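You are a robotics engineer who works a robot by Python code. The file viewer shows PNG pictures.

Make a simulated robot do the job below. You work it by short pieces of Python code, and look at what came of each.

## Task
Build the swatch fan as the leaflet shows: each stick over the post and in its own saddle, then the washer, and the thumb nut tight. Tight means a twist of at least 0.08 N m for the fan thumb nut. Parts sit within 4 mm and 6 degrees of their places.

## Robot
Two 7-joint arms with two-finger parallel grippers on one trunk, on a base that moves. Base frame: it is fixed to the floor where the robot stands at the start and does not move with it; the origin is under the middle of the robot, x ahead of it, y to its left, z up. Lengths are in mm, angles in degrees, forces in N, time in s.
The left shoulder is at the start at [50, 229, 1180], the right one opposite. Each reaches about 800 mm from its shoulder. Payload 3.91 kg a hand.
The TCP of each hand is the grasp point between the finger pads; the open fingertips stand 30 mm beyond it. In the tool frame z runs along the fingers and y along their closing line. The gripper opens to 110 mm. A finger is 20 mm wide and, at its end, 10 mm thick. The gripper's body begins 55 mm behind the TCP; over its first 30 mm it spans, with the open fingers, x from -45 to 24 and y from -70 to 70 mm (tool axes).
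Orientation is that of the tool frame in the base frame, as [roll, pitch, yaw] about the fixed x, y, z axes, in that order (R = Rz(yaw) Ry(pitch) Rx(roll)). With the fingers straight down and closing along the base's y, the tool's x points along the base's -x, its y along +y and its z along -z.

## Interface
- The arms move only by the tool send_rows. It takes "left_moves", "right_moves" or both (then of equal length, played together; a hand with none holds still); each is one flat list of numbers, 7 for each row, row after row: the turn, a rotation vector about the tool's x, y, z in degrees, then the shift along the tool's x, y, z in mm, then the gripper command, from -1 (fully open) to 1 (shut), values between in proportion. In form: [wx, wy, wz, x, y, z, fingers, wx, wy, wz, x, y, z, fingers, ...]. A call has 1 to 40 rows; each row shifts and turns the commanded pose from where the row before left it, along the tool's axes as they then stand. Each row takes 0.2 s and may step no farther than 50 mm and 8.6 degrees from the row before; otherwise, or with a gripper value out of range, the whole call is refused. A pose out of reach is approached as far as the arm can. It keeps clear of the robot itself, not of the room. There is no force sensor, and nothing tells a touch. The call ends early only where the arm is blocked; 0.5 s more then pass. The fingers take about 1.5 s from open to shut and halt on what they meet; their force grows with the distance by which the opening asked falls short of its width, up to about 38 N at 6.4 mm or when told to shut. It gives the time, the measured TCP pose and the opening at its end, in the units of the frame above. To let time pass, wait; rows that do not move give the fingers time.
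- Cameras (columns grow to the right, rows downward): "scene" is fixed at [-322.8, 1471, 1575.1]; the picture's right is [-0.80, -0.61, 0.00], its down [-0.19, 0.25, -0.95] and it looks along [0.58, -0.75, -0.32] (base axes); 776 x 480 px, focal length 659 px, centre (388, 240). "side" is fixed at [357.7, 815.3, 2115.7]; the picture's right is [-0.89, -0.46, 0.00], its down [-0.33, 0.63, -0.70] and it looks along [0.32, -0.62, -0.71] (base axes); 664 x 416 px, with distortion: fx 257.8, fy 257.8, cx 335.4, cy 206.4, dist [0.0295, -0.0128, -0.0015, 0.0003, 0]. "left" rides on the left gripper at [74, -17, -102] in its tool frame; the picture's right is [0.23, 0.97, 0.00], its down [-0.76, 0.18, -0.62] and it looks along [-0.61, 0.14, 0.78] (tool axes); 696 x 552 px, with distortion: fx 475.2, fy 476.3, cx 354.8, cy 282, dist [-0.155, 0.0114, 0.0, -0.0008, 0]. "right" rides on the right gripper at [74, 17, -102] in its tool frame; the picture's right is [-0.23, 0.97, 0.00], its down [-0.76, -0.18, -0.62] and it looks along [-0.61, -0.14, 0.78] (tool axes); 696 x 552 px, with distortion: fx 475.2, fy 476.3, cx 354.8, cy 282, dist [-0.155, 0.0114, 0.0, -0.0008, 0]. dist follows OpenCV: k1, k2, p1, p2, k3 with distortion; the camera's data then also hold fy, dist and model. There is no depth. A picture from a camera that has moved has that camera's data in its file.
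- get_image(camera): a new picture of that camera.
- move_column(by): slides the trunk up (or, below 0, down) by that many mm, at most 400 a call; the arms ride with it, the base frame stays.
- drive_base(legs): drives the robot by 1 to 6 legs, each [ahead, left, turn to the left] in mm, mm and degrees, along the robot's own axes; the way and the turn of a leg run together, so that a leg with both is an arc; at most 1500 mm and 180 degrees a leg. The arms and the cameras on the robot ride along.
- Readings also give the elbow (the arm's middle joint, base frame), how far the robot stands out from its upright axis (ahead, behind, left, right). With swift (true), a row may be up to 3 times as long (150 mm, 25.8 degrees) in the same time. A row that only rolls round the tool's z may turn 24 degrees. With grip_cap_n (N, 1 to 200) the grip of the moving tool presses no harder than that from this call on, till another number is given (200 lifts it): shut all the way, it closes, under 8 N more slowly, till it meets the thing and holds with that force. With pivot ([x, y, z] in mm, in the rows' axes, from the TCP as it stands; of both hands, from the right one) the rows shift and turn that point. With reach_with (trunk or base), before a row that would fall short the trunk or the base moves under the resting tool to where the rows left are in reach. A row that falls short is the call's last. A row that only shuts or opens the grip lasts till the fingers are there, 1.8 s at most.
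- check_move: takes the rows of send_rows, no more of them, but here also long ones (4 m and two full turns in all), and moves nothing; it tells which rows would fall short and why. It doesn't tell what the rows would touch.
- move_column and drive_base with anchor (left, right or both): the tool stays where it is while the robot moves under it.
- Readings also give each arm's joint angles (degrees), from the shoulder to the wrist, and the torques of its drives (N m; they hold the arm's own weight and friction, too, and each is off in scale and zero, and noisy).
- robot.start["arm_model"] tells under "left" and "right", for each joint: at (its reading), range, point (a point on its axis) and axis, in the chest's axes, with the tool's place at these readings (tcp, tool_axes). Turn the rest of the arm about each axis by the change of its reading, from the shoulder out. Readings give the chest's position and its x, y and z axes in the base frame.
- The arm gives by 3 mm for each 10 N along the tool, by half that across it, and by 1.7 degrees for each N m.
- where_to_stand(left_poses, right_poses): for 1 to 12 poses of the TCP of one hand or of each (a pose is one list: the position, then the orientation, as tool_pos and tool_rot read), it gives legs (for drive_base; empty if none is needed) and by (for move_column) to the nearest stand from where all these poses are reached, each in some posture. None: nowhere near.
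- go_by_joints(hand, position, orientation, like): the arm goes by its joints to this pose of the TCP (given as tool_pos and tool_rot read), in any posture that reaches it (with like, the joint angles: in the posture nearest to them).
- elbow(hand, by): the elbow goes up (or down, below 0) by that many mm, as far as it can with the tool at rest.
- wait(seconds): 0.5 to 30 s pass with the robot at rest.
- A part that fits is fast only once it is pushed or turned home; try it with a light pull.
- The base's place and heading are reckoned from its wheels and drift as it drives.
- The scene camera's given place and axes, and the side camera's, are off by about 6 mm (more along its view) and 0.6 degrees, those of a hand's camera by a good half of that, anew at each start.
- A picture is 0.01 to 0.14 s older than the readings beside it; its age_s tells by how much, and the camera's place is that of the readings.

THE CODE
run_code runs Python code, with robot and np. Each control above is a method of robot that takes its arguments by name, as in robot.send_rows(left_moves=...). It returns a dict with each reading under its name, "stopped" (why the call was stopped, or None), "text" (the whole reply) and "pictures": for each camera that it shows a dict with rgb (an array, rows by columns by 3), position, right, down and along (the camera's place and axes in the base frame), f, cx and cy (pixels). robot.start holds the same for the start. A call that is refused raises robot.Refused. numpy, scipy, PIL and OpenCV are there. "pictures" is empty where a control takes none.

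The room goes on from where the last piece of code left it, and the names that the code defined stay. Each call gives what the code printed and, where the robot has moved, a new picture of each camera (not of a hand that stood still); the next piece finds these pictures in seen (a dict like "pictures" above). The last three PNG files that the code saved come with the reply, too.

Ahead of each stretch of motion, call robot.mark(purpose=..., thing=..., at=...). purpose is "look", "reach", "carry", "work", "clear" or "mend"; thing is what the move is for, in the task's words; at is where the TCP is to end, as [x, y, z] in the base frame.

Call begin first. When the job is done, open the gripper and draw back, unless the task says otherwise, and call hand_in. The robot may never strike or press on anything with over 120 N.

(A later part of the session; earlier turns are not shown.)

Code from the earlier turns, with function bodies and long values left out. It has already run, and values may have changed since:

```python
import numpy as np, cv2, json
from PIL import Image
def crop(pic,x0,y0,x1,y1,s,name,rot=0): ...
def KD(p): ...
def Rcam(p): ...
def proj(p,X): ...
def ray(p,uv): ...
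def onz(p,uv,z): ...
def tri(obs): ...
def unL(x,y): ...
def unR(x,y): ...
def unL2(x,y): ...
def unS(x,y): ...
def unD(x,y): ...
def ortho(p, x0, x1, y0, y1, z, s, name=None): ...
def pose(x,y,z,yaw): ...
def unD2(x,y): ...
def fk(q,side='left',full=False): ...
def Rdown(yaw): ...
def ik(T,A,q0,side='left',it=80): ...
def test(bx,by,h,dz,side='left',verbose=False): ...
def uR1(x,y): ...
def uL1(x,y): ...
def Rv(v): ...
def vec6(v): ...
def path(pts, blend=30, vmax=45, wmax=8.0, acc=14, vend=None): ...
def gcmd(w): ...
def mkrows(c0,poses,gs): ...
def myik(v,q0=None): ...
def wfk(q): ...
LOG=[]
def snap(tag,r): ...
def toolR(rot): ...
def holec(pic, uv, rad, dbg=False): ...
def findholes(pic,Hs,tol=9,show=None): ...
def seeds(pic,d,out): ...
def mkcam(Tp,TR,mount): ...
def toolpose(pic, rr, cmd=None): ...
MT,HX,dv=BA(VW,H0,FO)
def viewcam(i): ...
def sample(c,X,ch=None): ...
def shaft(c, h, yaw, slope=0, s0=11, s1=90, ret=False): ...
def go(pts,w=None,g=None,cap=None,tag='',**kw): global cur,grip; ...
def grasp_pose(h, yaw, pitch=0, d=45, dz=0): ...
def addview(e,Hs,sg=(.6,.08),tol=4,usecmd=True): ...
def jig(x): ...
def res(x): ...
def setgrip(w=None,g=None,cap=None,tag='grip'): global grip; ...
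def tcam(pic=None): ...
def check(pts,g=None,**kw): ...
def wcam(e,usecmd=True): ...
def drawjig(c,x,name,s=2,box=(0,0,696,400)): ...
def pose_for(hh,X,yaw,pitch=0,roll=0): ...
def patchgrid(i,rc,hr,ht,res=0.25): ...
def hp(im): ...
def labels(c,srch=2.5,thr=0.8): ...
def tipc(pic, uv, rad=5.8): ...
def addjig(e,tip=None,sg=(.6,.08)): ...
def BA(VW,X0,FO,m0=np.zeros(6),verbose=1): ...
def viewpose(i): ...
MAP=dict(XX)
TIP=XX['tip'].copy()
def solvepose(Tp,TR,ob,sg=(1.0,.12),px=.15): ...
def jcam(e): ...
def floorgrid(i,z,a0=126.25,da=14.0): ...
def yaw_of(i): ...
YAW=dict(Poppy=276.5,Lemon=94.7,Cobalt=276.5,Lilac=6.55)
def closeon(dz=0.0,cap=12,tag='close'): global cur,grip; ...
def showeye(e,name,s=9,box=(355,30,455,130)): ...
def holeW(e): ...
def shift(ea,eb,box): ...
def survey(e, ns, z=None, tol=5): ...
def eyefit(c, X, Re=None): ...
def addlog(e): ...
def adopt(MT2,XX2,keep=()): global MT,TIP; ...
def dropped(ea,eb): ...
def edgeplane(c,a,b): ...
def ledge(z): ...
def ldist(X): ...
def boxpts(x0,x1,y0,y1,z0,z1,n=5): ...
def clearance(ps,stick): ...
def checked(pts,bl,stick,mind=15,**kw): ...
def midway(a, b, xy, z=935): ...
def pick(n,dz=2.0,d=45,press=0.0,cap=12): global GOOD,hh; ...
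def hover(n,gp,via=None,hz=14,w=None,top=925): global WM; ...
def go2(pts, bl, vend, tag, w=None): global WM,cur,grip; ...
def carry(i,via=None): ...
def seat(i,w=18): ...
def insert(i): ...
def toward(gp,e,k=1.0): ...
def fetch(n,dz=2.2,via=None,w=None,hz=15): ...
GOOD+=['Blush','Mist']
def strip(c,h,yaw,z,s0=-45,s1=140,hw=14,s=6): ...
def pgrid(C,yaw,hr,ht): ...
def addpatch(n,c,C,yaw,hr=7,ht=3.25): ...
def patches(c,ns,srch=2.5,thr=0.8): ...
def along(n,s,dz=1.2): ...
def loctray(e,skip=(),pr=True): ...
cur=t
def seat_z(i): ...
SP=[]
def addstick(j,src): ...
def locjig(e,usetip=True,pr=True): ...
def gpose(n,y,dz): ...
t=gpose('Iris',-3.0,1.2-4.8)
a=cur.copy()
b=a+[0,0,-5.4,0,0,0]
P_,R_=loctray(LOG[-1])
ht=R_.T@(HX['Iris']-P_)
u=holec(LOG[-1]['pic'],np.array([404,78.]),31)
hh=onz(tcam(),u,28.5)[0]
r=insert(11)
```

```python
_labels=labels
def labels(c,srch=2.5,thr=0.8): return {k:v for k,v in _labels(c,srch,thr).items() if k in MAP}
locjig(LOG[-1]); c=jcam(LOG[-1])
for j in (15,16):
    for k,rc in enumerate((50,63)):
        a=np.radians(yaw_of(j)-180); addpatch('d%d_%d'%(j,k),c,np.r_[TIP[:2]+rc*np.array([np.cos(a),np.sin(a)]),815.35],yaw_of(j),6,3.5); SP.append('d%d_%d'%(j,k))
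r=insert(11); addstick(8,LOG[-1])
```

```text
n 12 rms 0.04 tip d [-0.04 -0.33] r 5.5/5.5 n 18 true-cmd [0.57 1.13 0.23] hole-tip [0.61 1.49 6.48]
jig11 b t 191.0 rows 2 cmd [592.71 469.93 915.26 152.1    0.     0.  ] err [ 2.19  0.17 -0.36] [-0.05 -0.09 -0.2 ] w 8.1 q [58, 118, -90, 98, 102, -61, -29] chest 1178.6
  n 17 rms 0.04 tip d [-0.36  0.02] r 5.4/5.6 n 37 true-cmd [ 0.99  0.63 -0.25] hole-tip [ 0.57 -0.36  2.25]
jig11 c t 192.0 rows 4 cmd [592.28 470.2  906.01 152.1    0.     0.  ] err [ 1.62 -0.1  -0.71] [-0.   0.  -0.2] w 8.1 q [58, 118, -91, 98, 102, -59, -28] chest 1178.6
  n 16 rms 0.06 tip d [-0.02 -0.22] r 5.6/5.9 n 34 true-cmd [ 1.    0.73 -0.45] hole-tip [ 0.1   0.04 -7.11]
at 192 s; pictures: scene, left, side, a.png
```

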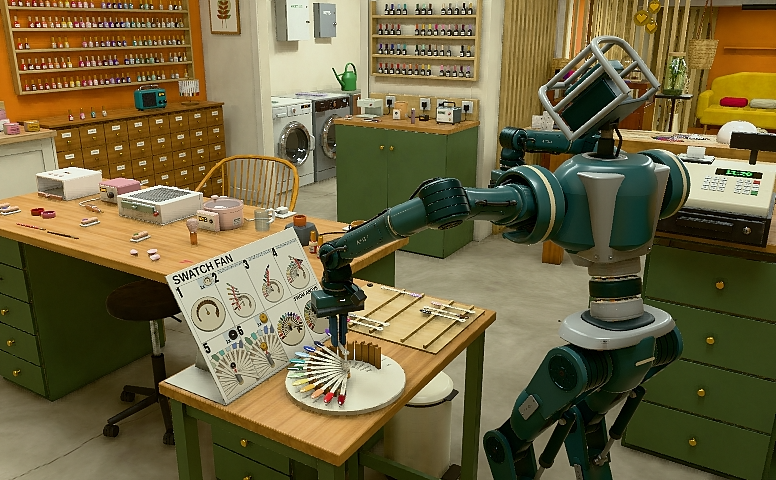

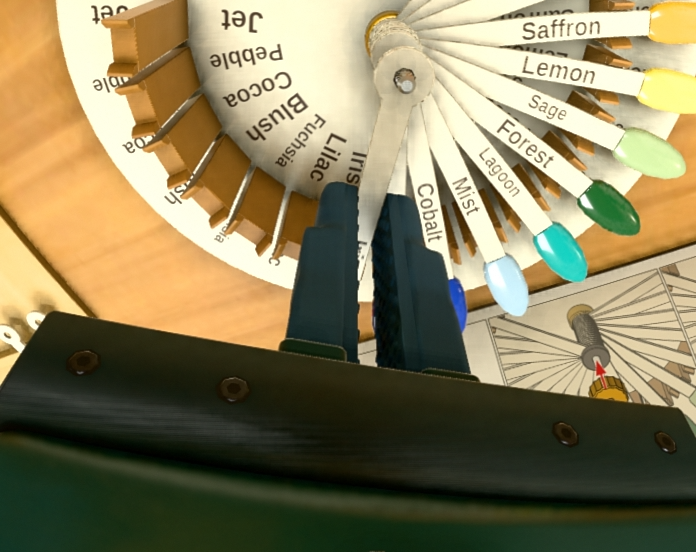

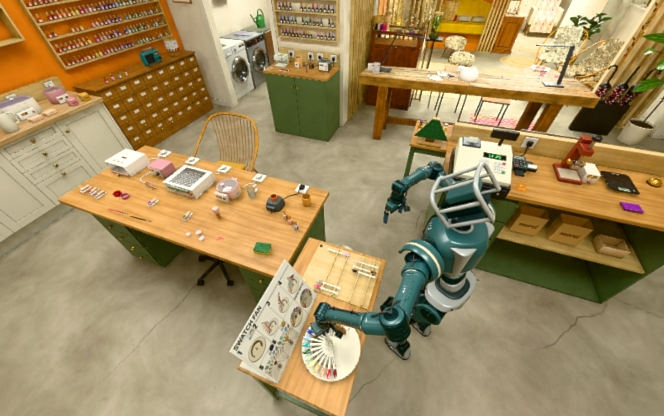

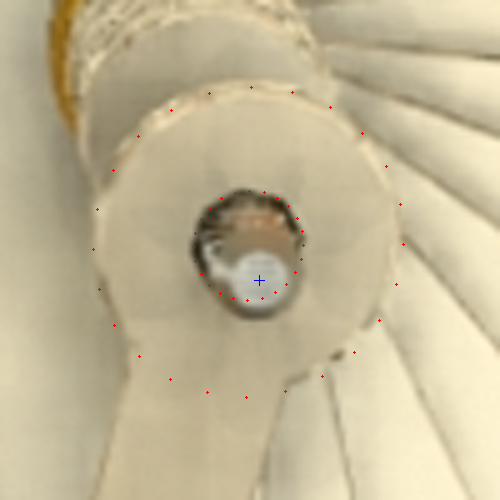

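```python
def fetch(n,dz=2.2,via=None,w=None,hz=15,d=45):
    gp=grasp_pose(HX[n],YAW[n],0,d,dz); hover(n,gp,via=via,w=w,hz=hz)
    P_,R_=loctray(LOG[-1]); old=HX[n].copy(); ob=survey(LOG[-1],[n])
    if n not in ob or np.linalg.norm(HX[n]-old)>3: raise RuntimeError('stick not where expected')
    if n not in GOOD: GOOD.append(n)
    c=jcam(LOG[-1]); im=c['rgb'].copy(); gp=grasp_pose(HX[n],YAW[n],0,d,dz); ww=(w or LOG[-1]['w'])/2
    im=cv2.resize(im,None,fx=1.5,fy=1.5,interpolation=cv2.INTER_CUBIC)
    for sg in (-1,1):
        X=gp[:3]+np.array([(x,sg*y,30) for x,y in((-10,ww),(10,ww),(10,ww+11.3),(-10,ww+11.3))])@Rv(gp).T
        cv2.polylines(im,[((proj(c,X)+.5)*1.5).round().astype(np.int32)],True,(255,0,0),1)
    Image.fromarray(im[15:555,300:840]).save('b.png')
seat(11); crop(LOG[-1]['pic'],250,10,520,370,1.3,'c.png')
fetch('Lilac',2.0,via=(680,260),d=40)
```

```text
jig11 d t 193.3 rows 5 cmd [592.22 470.18 883.13 152.1    0.     0.  ] err [ 1.38 -0.48 -0.43] [ 0.09 -0.05 -0.2 ] w 8.1 q [60, 116, -96, 97, 100, -56, -28] chest 1181.1
  n 15 rms 0.06  true-cmd [ 1.    0.33 -0.12] hole-tip [  0.06  -0.36 -29.67]
  above seat 0.61 tips above previous 0.31
open11 t 193.9 w 18.0 err [ 1.38 -0.58 -0.53] None
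  leaflet clearance 86.3
hover Lilac t 199.2 rows 24 cmd [773.07  23.25 860.66   6.55   0.     0.  ] err [ 0.63 -0.45  0.04] w 18.0 q [64, 47, -74, 83, 73, -84, -117] chest 1181.5
  holes ['Lilac'] rms 0.00 true-cmd [0.15 1.24 0.11] [-0.03  0.08 -0.  ]
  Lilac [812.81  27.81 817.66] moved [ 0. -0.] [ 6.56  0.14  8.96 59.  ]
at 199 s; pictures: scene, left, side, a.png, c.png, b.png
```

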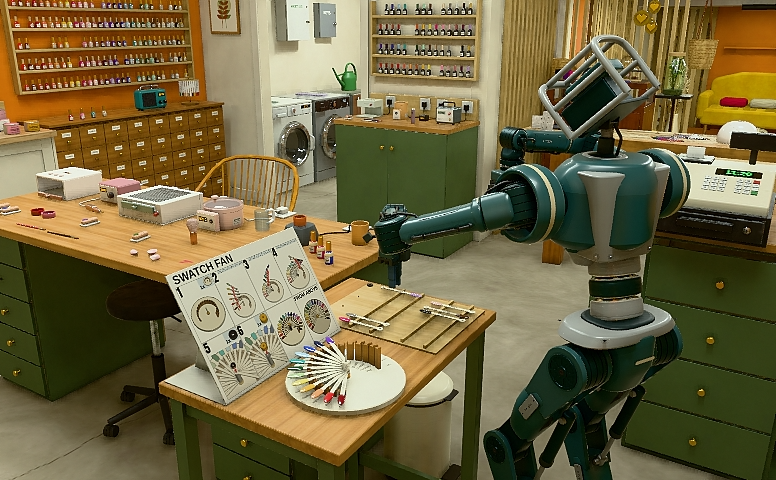

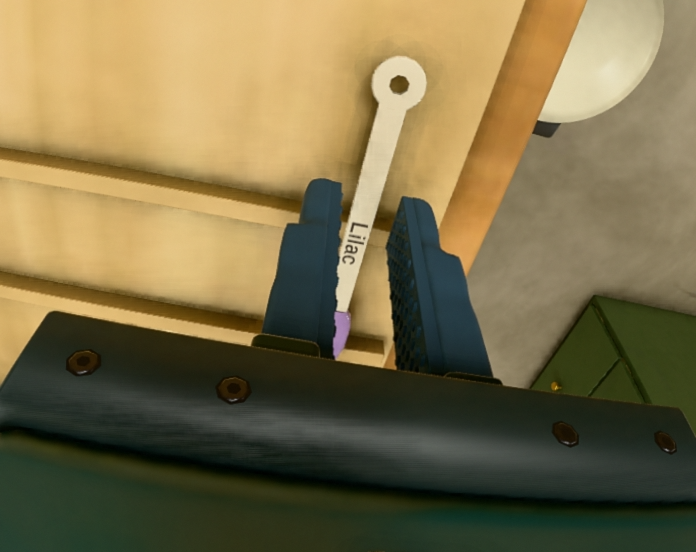

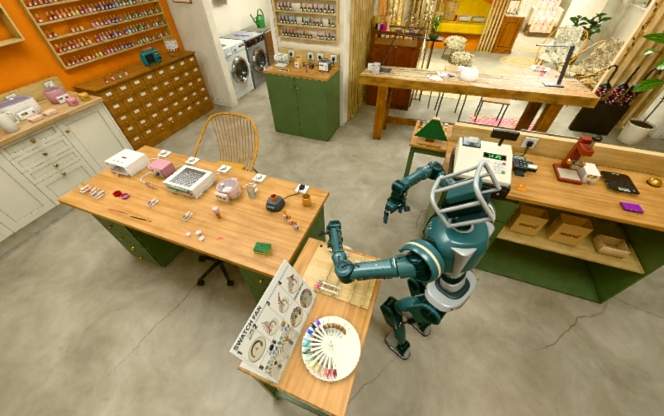

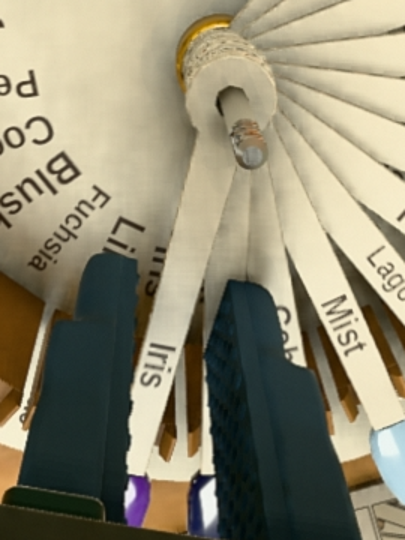

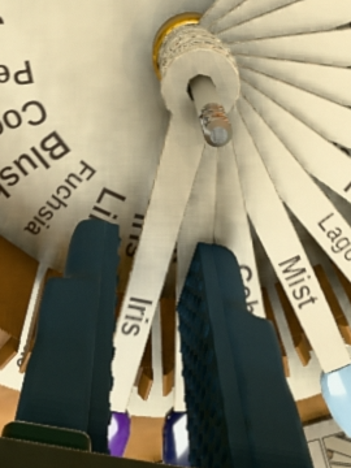

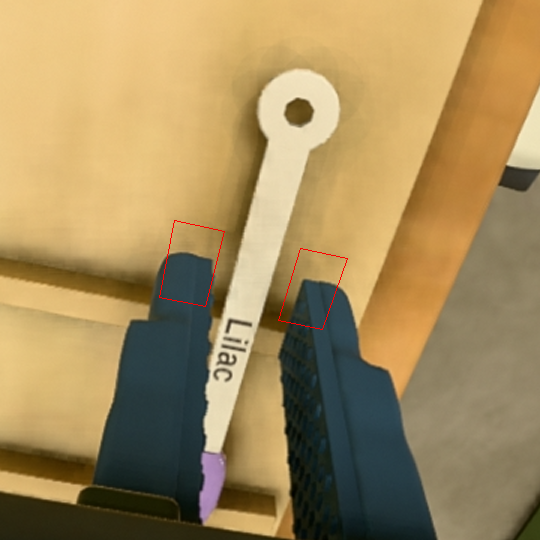

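```python
BIAS=np.array([0.3,0.2,-0.3])
pick('Lilac',2.0,d=40); carry(12,via=(650,260)); r=insert(12); addstick(9,LOG[-1])
```

```text
down Lilac t 200.3 rows 4 cmd [772.81  22.74 845.41   6.56   0.     0.  ] err [-0.41  0.96 -0.91] [-0.12  0.19  0.04] w 18.0 q [62, 46, -74, 82, 72, -83, -117] chest 1181.5
  holes ['Lilac'] rms 0.00 true-cmd [-0.6   0.7  -0.25] [-0.03  0.09 -0.  ]
  hole in tool [40.87  0.29 27.43]
close t 201.7 w 8.1 err [-0.51  0.96 -1.01] tq [12.82  3.15  4.96  2.55 -0.05  0.25  0.02] None
  hh [40.87 -0.04 27.43]
  leaflet clearance 92.6
jig12 a t 206.6 rows 22 cmd [583.4  464.76 917.47 138.1    0.     0.  ] err [ 2.    0.34 -0.37] w 8.1 q [58, 120, -90, 101, 101, -60, -42] chest 1180.3
  n 16 rms 0.05 tip d [0.   0.16] r 4.8/5.4 n 17 true-cmd [ 1.05  0.61 -0.21] hole-tip [0.82 0.54 5.64]
jig12 c t 208.1 rows 6 cmd [582.78 464.35 904.83 138.1    0.     0.  ] err [3.02 0.35 0.47] [-0.   0.  -0.2] w 8.1 q [58, 119, -92, 100, 101, -58, -41] chest 1180.2
  n 15 rms 0.06 tip d [-0.68  1.99] r 4.1/5.8 n 15 true-cmd [1.23 0.74 0.43] hole-tip [ 0.38  0.27 -6.35]
at 208 s; pictures: scene, left, side, a.png
```

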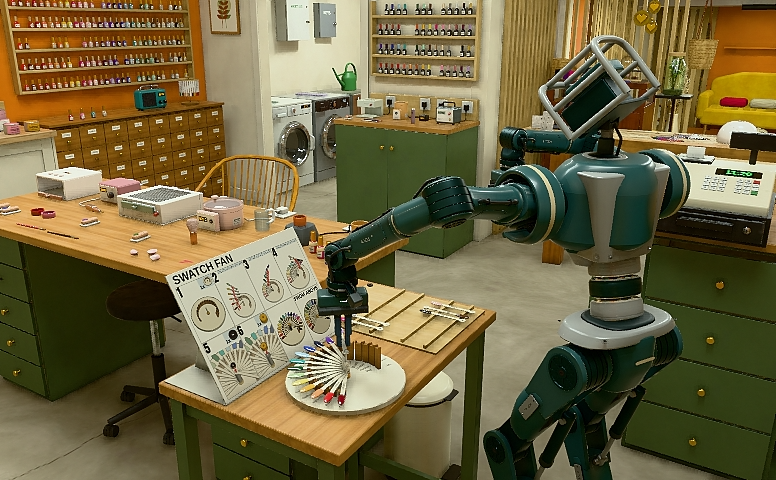

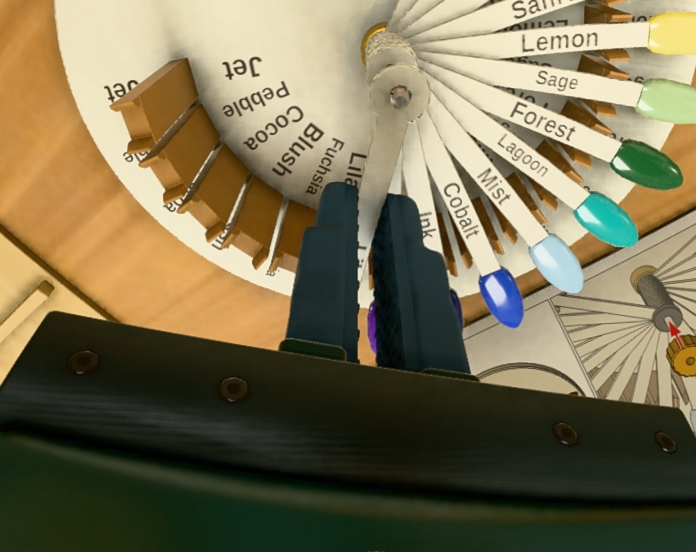

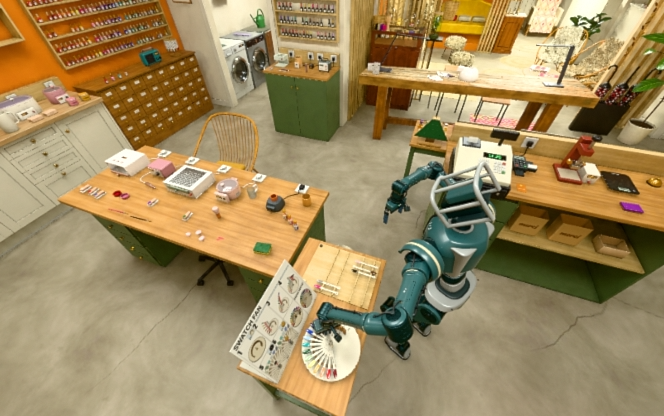

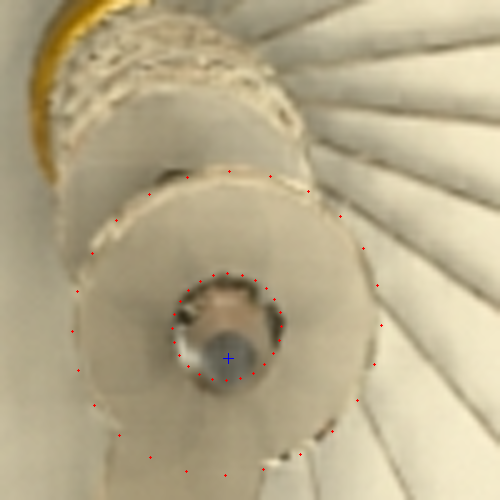

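```python
c1=viewcam(1)
for n,uv in (('Fuchsia',(211.2,90.3)),('Pebble',(172.2,87.6))):
    HX[n]=onz(c1,uv,817.55)[0]; MAP[n]=HX[n]; s=shaft(c1,HX[n],186,0,11,50); YAW[n]=s[0]; print(n,HX[n],np.round(s,2))
seat(12)
fetch('Fuchsia',2.0); survey(LOG[-1],['Pebble']); GOOD.append('Pebble')
```

```text
Fuchsia [644.06 255.51 817.55] [186.49   0.14   9.05  39.  ]
Pebble [647.67 223.34 817.55] [186.64  -0.16   9.15  39.  ]
jig12 d t 209.4 rows 5 cmd [582.55 464.19 885.18 138.1    0.     0.  ] err [0.55 0.01 0.22] [-0.   0.  -0.2] w 8.1 q [58, 117, -95, 100, 100, -55, -41] chest 1180.2
  n 14 rms 0.06  true-cmd [ 0.72  0.53 -0.16] hole-tip [ -0.36  -0.12 -26.6 ]
  above seat 1.29 tips above previous -0.08
open12 t 210.0 w 17.8 err [0.55 0.21 0.22] None
  leaflet clearance 55.1
hover Fuchsia t 212.8 rows 12 cmd [688.77 260.6  860.55 186.49   0.     0.  ] err [ 2.13 -1.   -0.85] w 17.8 q [48, 89, -71, 105, 83, -68, 46] chest 1177.1
  holes [] rms 0.00 true-cmd [ 1.42 -0.2  -0.51] [ 0.08 -0.04 -0.09]
  Fuchsia [644.46 255.26 817.55] moved [ 0.4  -0.25] [186.63   0.12   8.92  62.  ]
  Pebble [648.19 223.48 817.55] moved [0.52 0.13] [186.63   0.04   8.9   69.  ]
at 213 s; pictures: scene, left, side, a.png, b.png
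```

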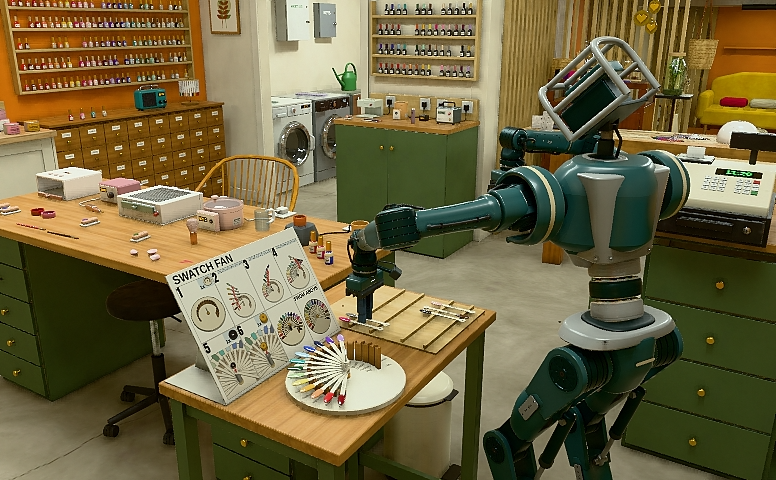

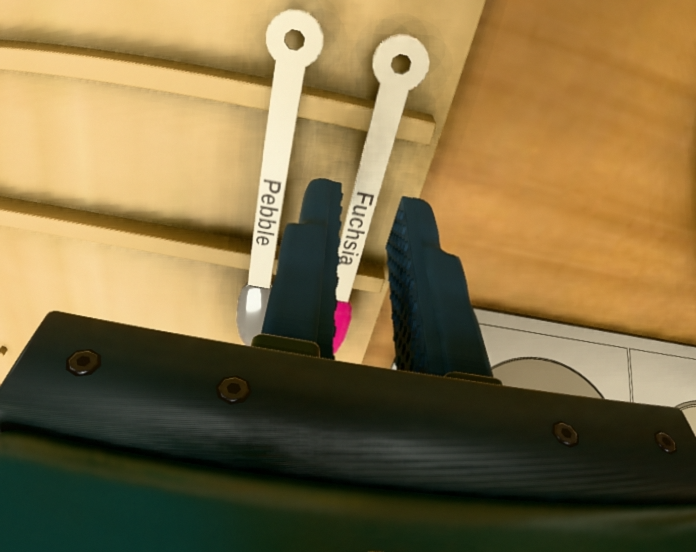

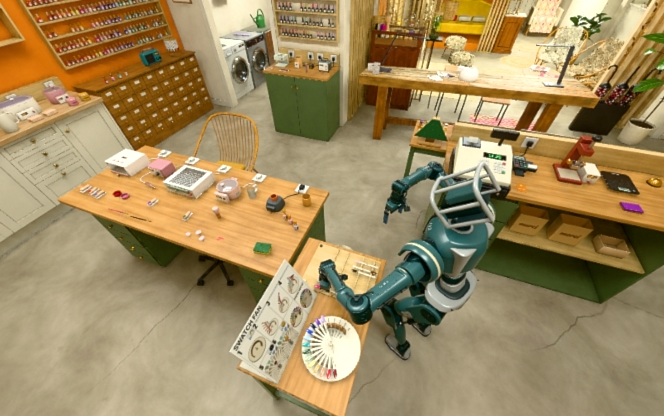

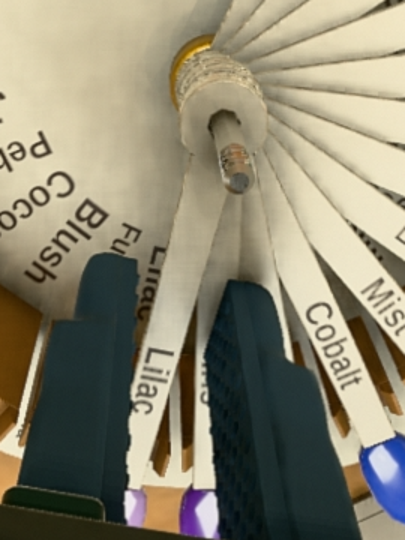

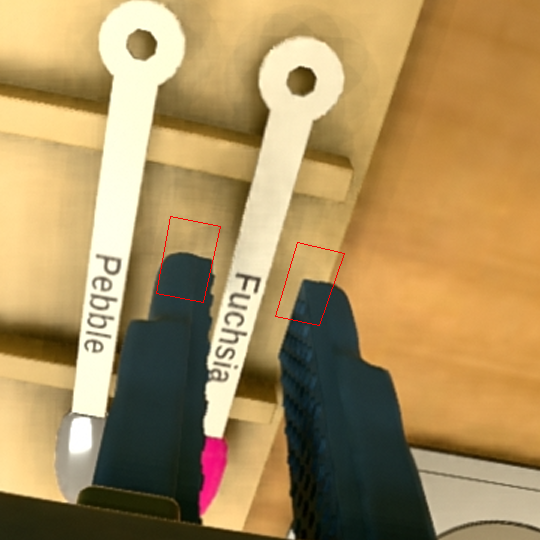

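```python
BIAS=np.array([0.6,0.4,-0.3])
pick('Fuchsia',1.9); carry(13); r=insert(13); addstick(10,LOG[-1])
```

```text
down Fuchsia t 213.9 rows 4 cmd [688.39 260.54 845.4  186.63   0.     0.  ] err [ 0.51 -0.14 -1.2 ] [ 0.2   0.02 -0.23] w 17.8 q [46, 88, -72, 104, 82, -66, 46] chest 1177.1
  holes ['Fuchsia', 'Pebble'] rms 0.01 true-cmd [ 0.74 -0.06 -0.61] [ 0.09 -0.02 -0.2 ]
  hole in tool [44.99 -0.23 27.21]
close t 215.2 w 7.9 err [ 0.41 -0.24 -0.8 ] tq [ 5.42  8.56  5.03  1.74 -0.02  0.25  0.09] None
  hh [44.9  -0.09 27.21]
  leaflet clearance 29.3
jig13 a t 218.5 rows 14 cmd [577.9  454.69 917.25 124.1    0.     0.  ] err [2.1  0.21 1.85] w 7.9 q [59, 121, -90, 104, 100, -60, -54] chest 1180.8
  n 14 rms 0.06 tip d [-0.36 -0.01] r 5.3/5.5 n 17 true-cmd [0.83 0.52 1.93] hole-tip [0.3  0.11 7.65]
jig13 c t 220.0 rows 6 cmd [577.67 454.61 902.6  124.1    0.     0.  ] err [1.73 0.19 0.4 ] [-0.28  0.05 -0.1 ] w 7.9 q [58, 120, -93, 103, 100, -58, -53] chest 1180.8
  n 13 rms 0.05 tip d [-0.12 -0.05] r 5.6/6.0 n 16 true-cmd [1.18 1.15 0.73] hole-tip [ 0.31  0.6  -8.17]
at 220 s; pictures: scene, left, side, a.png
```

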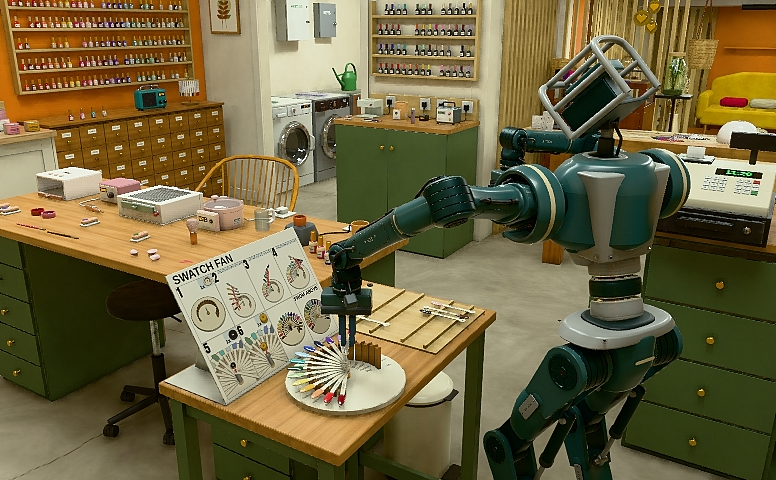

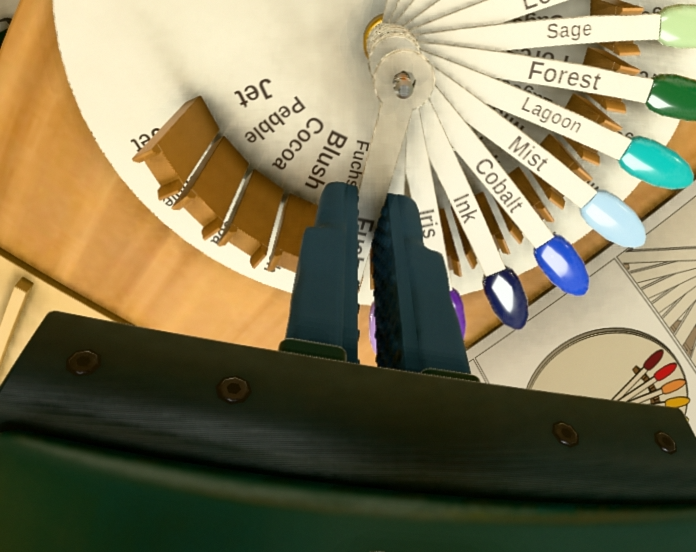

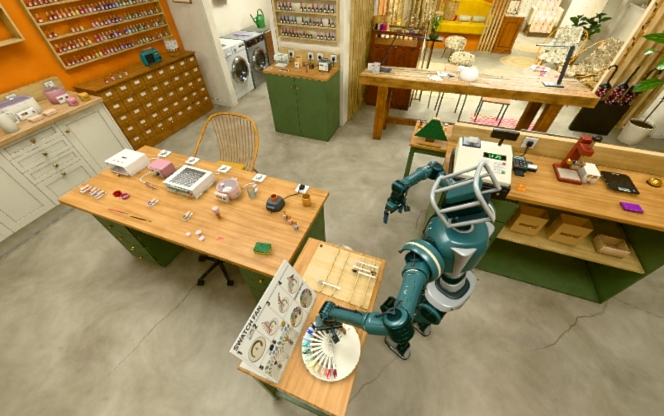

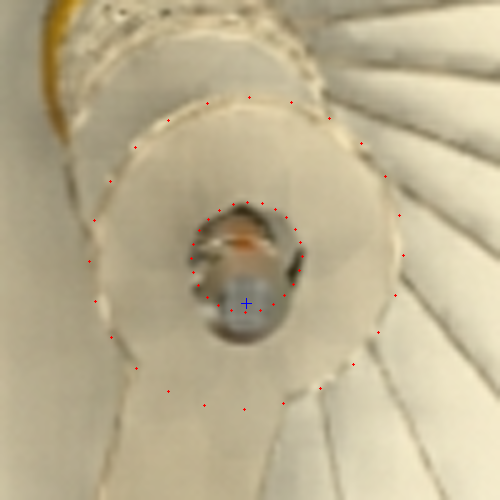

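```python
seat(13); crop(LOG[-1]['pic'],250,10,520,370,1.2,'c.png')
fetch('Blush',1.9); pick('Blush',1.9); carry(14); r=insert(14); addstick(11,LOG[-1])
```

```text
jig13 d t 221.0 rows 4 cmd [577.48 454.25 887.57 124.1    0.     0.  ] err [ 1.62 -0.25 -0.07] [-0.22 -0.03 -0.1 ] w 7.9 q [58, 118, -95, 102, 100, -55, -53] chest 1180.8
  n 13 rms 0.06  true-cmd [1.16 1.35 0.45] hole-tip [  0.16   0.44 -23.52]
  above seat 1.96 tips above previous 0.38
open13 t 221.6 w 17.9 err [ 1.52  0.15 -0.07] None
  leaflet clearance 125.2
hover Blush t 225.1 rows 15 cmd [554.68  19.6  860.4  186.63   0.     0.  ] err [ 0.32 -0.8  -0.8 ] w 17.9 q [49, 57, -74, 130, 61, -89, 100] chest 1181.2
  holes ['Blush'] rms 0.00 true-cmd [-0.55  0.28 -0.6 ] [ 0.01 -0.13 -0.09]
  Blush [509.98  14.4  817.3 ] moved [-0. -0.] [186.54   0.06   8.83  56.  ]
down Blush t 226.1 rows 4 cmd [554.7   19.41 845.15 186.54   0.     0.  ] err [ 0.7   1.69 -0.85] [ 0.12 -0.19  0.06] w 17.9 q [47, 57, -75, 129, 59, -87, 99] chest 1181.2
  holes ['Blush'] rms 0.01 true-cmd [-0.26  1.09 -0.32] [ 0.1  -0.12 -0.05]
  hole in tool [44.93 -1.08 27.42]
close t 227.3 w 8.2 err [ 0.6   1.59 -0.95] tq [8.02 3.4  4.06 3.94 0.08 0.25 0.01] None
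  hh [44.87  0.18 27.42]
  leaflet clearance 146.5
jig14 a t 230.8 rows 16 cmd [567.9  449.63 917.46 110.1    0.     0.  ] err [ 1.1  -0.83 -0.86] w 8.2 q [55, 123, -89, 106, 102, -57, -67] chest 1178.4
  n 12 rms 0.05 tip d [-0.29 -0.16] r 5.4/5.5 n 21 true-cmd [ 1.44  0.33 -0.74] hole-tip [ 0.72 -0.14  5.01]
jig14 c t 232.1 rows 5 cmd [567.36 449.73 905.45 110.1    0.     0.  ] err [2.54 0.37 0.65] [ 0.06  0.13 -0.3 ] w 8.2 q [55, 122, -91, 106, 101, -55, -67] chest 1178.4
  n 13 rms 0.06 tip d [-0.46  0.18] r 5.6/5.9 n 37 true-cmd [ 1.53  0.77 -0.06] hole-tip [ 0.55  0.53 -6.28]
at 232 s; pictures: scene, left, side, c.png, b.png, a.png
```

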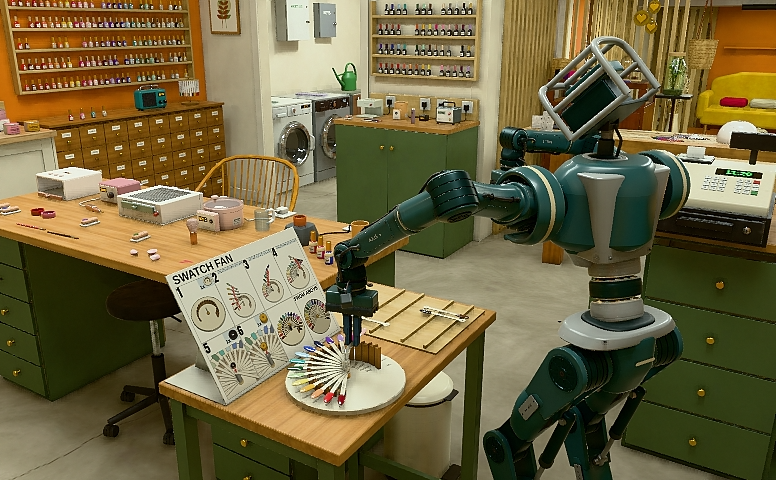

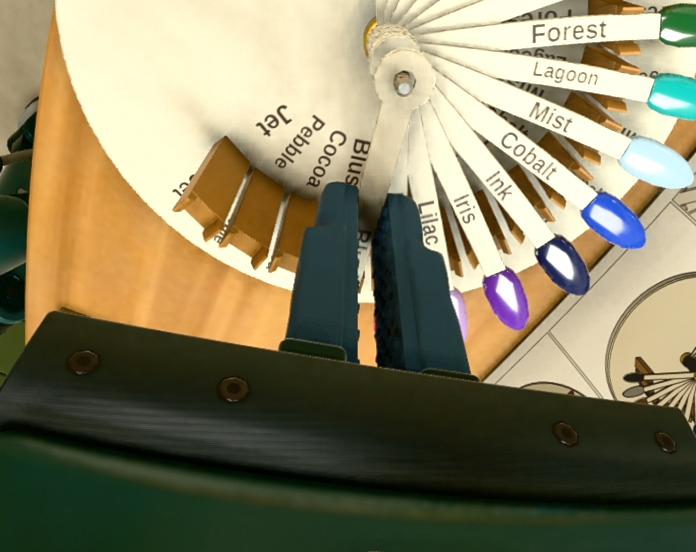

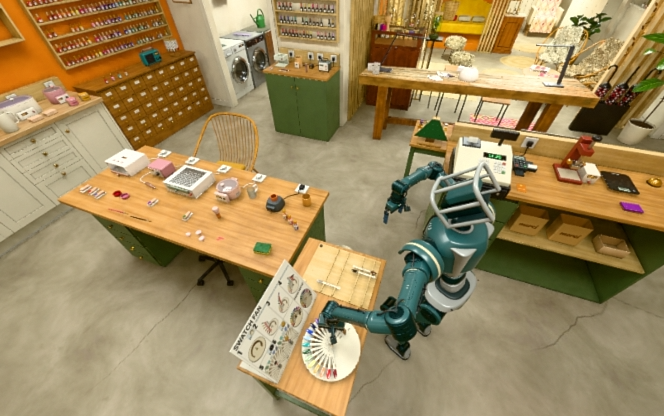

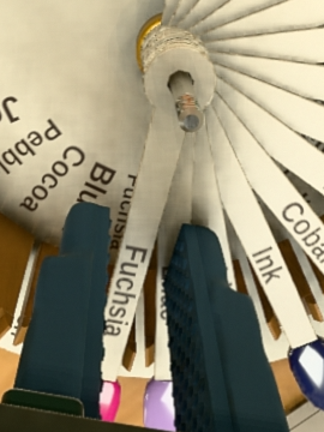

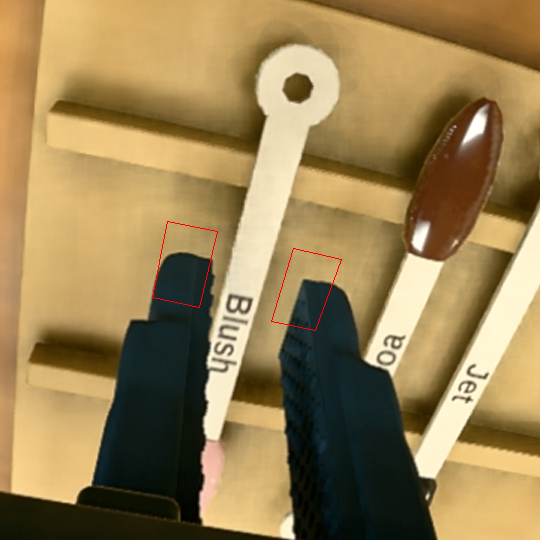

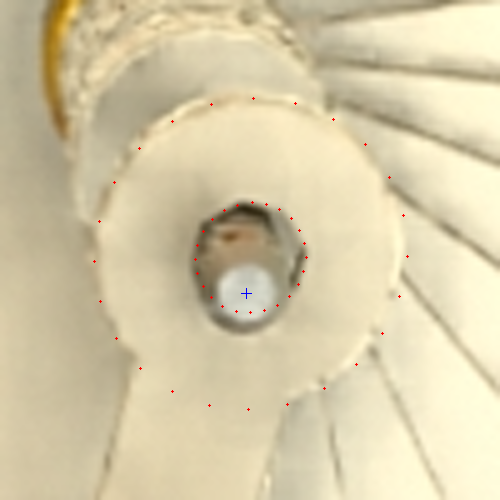

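```python
seat(14)
fetch('Cocoa',1.2,w=14.5)
c=jcam(LOG[-1]); Image.fromarray(strip(c,HX['Cocoa'],YAW['Cocoa'],817.4,-15,120,32,5)).save('c.png')
ex=np.array([np.cos(np.radians(YAW['Cocoa'])),np.sin(np.radians(YAW['Cocoa'])),0]); ey=np.array([-ex[1],ex[0],0])
cS=jcam([e for e in LOG if e['tag']=='hover Forest'][0]); t=np.arange(16,31,.5)
for s in (36,45,54): print(s,t[np.where(sample(cS,(np.r_[HX['Cocoa'][:2],817.4]-s*ex+t[:,None]*ey)[None],2)[0]>170)[0][[0,-1]]])
```

```text
jig14 d t 233.2 rows 4 cmd [567.03 449.42 890.24 110.1    0.     0.  ] err [ 2.07 -0.12 -0.94] [-0.06 -0.13 -0.3 ] w 8.2 q [56, 120, -94, 105, 99, -54, -66] chest 1178.5
  n 12 rms 0.06  true-cmd [ 1.04  0.52 -0.31] hole-tip [ -0.18  -0.01 -21.75]
  above seat 1.34 tips above previous -0.04
open14 t 234.1 w 18.0 err [ 1.87 -0.12 -1.04] None
  leaflet clearance 140.0
hover Cocoa t 238.1 rows 18 cmd [583.49  62.07 861.1    6.35   0.     0.  ] err [ 1.01 -1.47 -0.8 ] w 15.1 q [51, 66, -74, 128, 65, -84, -90] chest 1178.0
  holes ['Cocoa'] rms 0.01 true-cmd [ 0.31  0.97 -0.46] [ 0.05 -0.04 -0.07]
  Cocoa [628.21  67.04 817.3 ] moved [ 0. -0.] [ 6.46  0.08  8.95 53.  ]
36 [21.  29.5]
45 [21.  29.5]
54 [21.  29.5]
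at 238 s; pictures: scene, left, side, a.png, b.png, c.png
```

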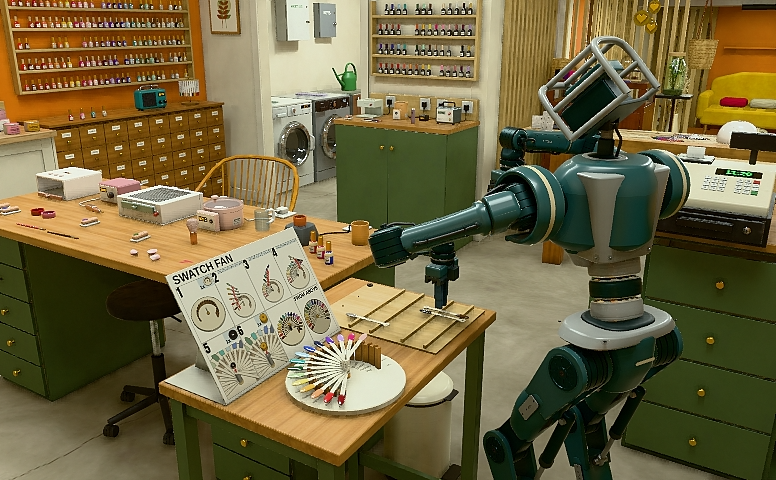

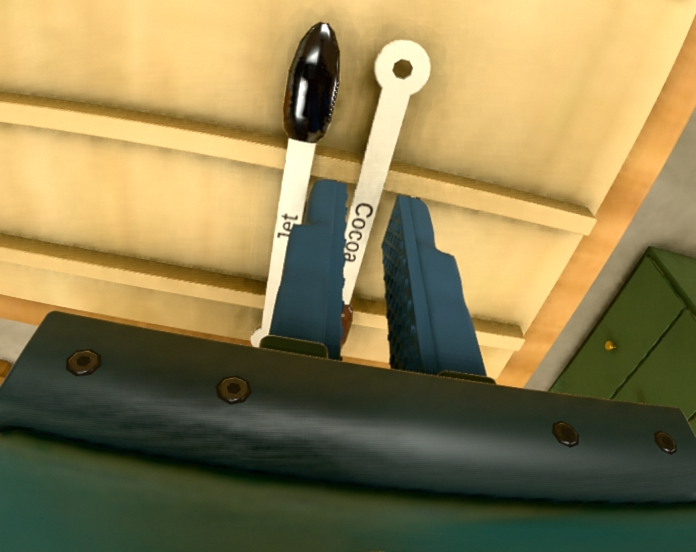

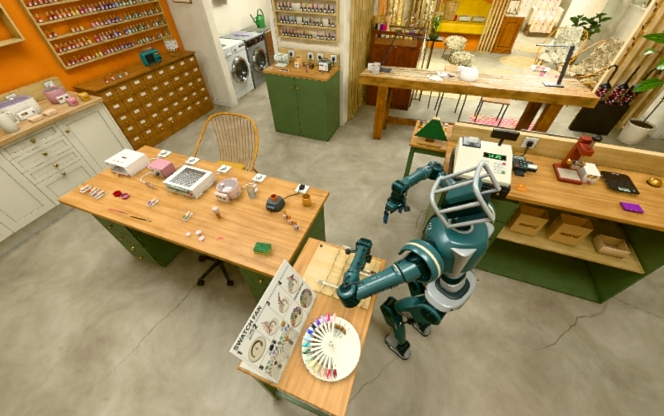

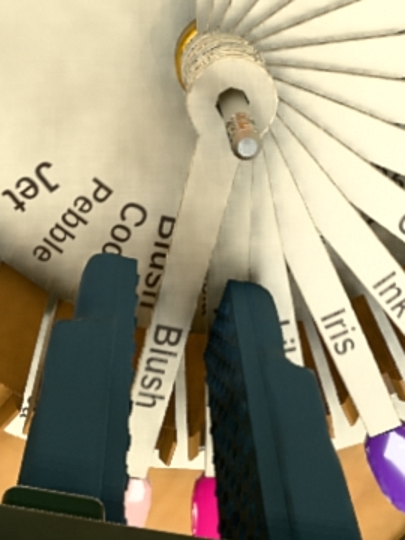

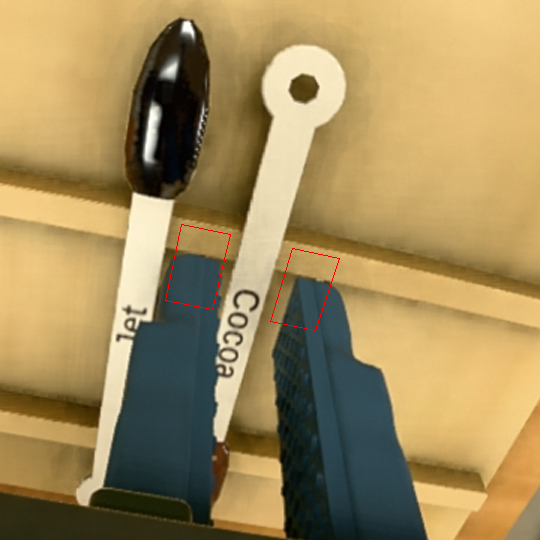

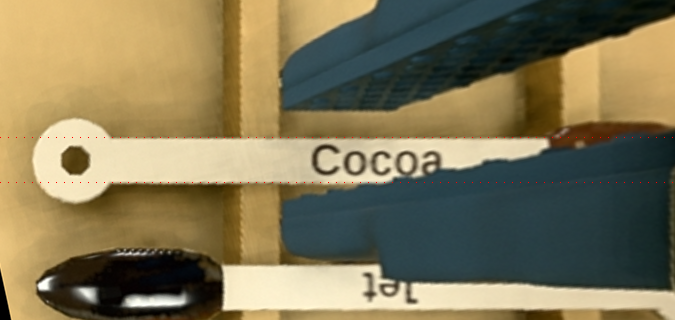

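```python
_tw=toward
def toward(gp,e,k=1.0): v=_tw(gp,e); v[1]-=0.8; return v
pick('Cocoa',1.2,press=0.7); toward=_tw
BIAS=np.array([1.1,0.5,-0.3])
carry(15); r=insert(15); addstick(12,LOG[-1])
```

```text
down Cocoa t 239.1 rows 4 cmd [583.18  60.79 845.15   6.46   0.     0.  ] err [1.92 1.61 0.95] [ 0.01 -0.1  -0.16] w 15.1 q [49, 65, -75, 127, 63, -82, -90] chest 1178.1
  holes ['Cocoa'] rms 0.00 true-cmd [0.38 0.72 0.67] [-0.   -0.05 -0.16]
  hole in tool [44.96 -0.6  28.56]
close t 240.0 w 7.8 err [1.92 1.51 0.95] tq [ 6.85  4.15  3.56  3.   -0.05  0.28  0.04] None
  hh [44.91  0.01 28.56]
  leaflet clearance 162.5
jig15 a t 243.9 rows 17 cmd [556.92 447.07 918.59  96.1    0.     0.  ] err [ 0.48 -0.77  1.61] w 7.8 q [56, 125, -90, 109, 101, -57, -81] chest 1179.6
  n 13 rms 0.05 tip d [-0.12  0.53] r 5.2/5.4 n 31 true-cmd [0.51 0.94 0.85] hole-tip [-0.31  0.41  6.55]
jig15 c t 245.3 rows 6 cmd [557.15 446.77 905.04  96.1    0.     0.  ] err [0.85 0.63 1.76] [-0.08 -0.21 -0.3 ] w 7.8 q [56, 124, -92, 108, 100, -55, -80] chest 1179.7
  n 11 rms 0.05 tip d [-0.26  0.07] r 5.7/5.9 n 37 true-cmd [1.23 0.8  1.44] hole-tip [ 0.61 -0.01 -6.36]
at 245 s; pictures: scene, left, side, a.png
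```

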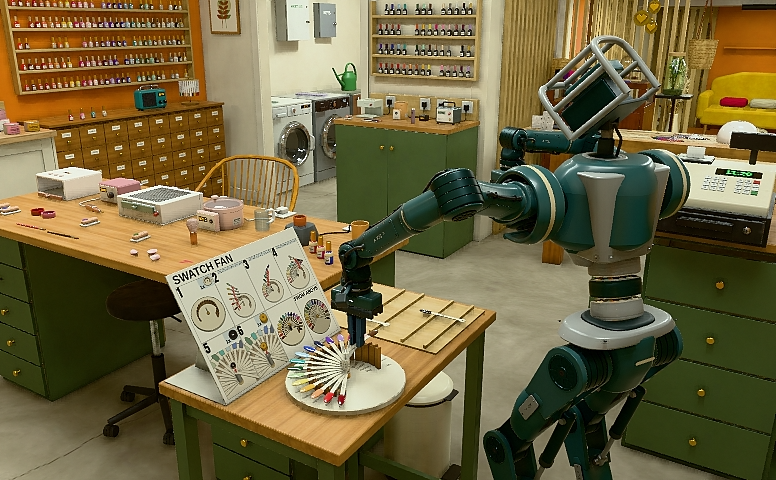

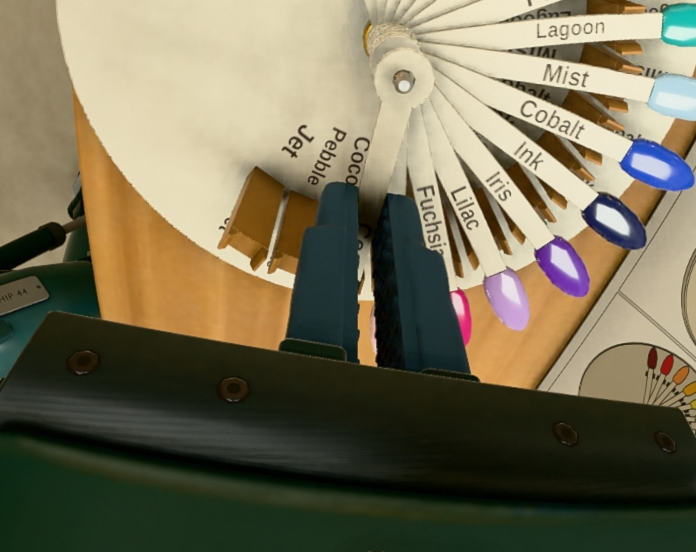

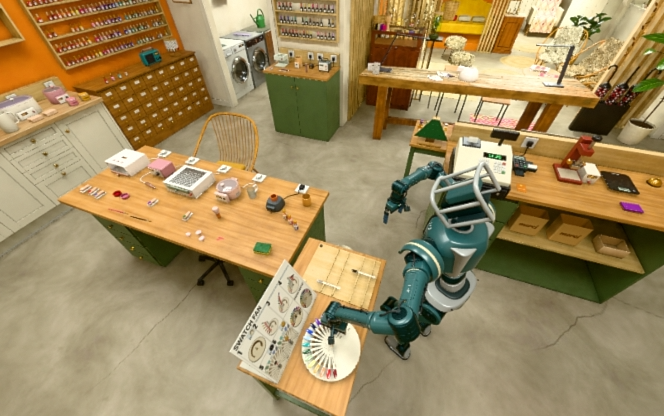

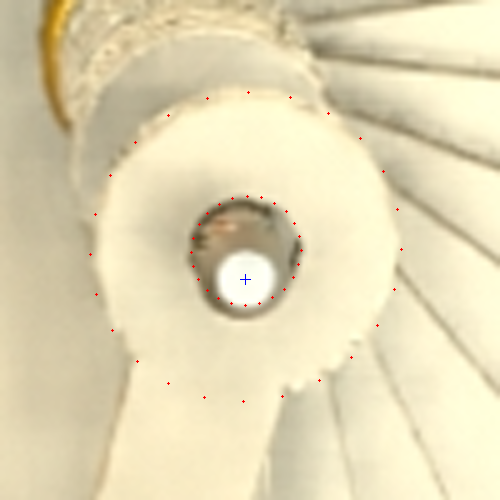

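```python
seat(15); crop(LOG[-1]['pic'],250,10,520,370,1.2,'c.png')
fetch('Pebble',1.8); pick('Pebble',1.8); carry(16); r=insert(16); addstick(13,LOG[-1])
```

```text
jig15 d t 246.4 rows 4 cmd [556.78 446.78 892.08  96.1    0.     0.  ] err [0.92 0.62 1.42] [ 0.02 -0.2  -0.3 ] w 7.8 q [55, 122, -94, 107, 99, -52, -80] chest 1179.7
  n 8 rms 0.06  true-cmd [1.27 0.82 0.58] hole-tip [  0.27   0.04 -20.15]
  above seat 0.54 tips above previous 0.29
open15 t 247.1 w 18.2 err [0.92 0.62 1.42] None
  leaflet clearance 62.6
hover Pebble t 250.9 rows 17 cmd [692.89 228.68 860.75 186.63   0.     0.  ] err [ 0.41 -0.58 -0.15] w 18.2 q [43, 84, -63, 106, 80, -71, 51] chest 1179.7
  holes ['Pebble'] rms 0.00 true-cmd [ 0.62 -0.68  0.1 ] [-0.05  0.13 -0.17]
  Pebble [648.19 223.48 817.55] moved [-0.  0.] [186.53   0.1    8.9   62.  ]
down Pebble t 251.9 rows 4 cmd [692.45 228.87 845.5  186.53   0.     0.  ] err [1.65 1.33 0.  ] [-0.01  0.1  -0.13] w 18.2 q [41, 83, -64, 104, 79, -69, 51] chest 1179.7
  holes ['Pebble'] rms 0.00 true-cmd [1.06 0.73 0.22] [-0.05  0.07 -0.1 ]
  hole in tool [45.69 -0.99 28.23]
close t 252.9 w 8.3 err [ 1.45  1.03 -0.3 ] tq [6.37 8.32 5.16 1.78 0.04 0.22 0.01] None
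  hh [45.37  0.18 28.23]
  leaflet clearance 61.3
jig16 a t 257.2 rows 19 cmd [545.74 446.82 918.27  82.1    0.     0.  ] err [ 1.26 -0.02 -0.27] w 8.3 q [54, 127, -91, 110, 101, -55, -95] chest 1178.5
  n 9 rms 0.04 tip d [0.05 0.33] r 5.3/5.5 n 34 true-cmd [ 1.56  0.79 -0.54] hole-tip [0.34 0.27 5.21]
jig16 c t 258.5 rows 5 cmd [545.48 446.61 906.05  82.1    0.     0.  ] err [ 1.42 -1.91  0.45] [0.01 0.1  0.2 ] w 8.3 q [54, 125, -93, 110, 100, -53, -94] chest 1178.5
  n 7 rms 0.05 tip d [-0.1   0.04] r 5.8/5.9 n 37 true-cmd [1.3  0.12 0.07] hole-tip [-0.2 -0.6 -6.4]
at 259 s; pictures: scene, left, side, c.png, b.png, a.png
```

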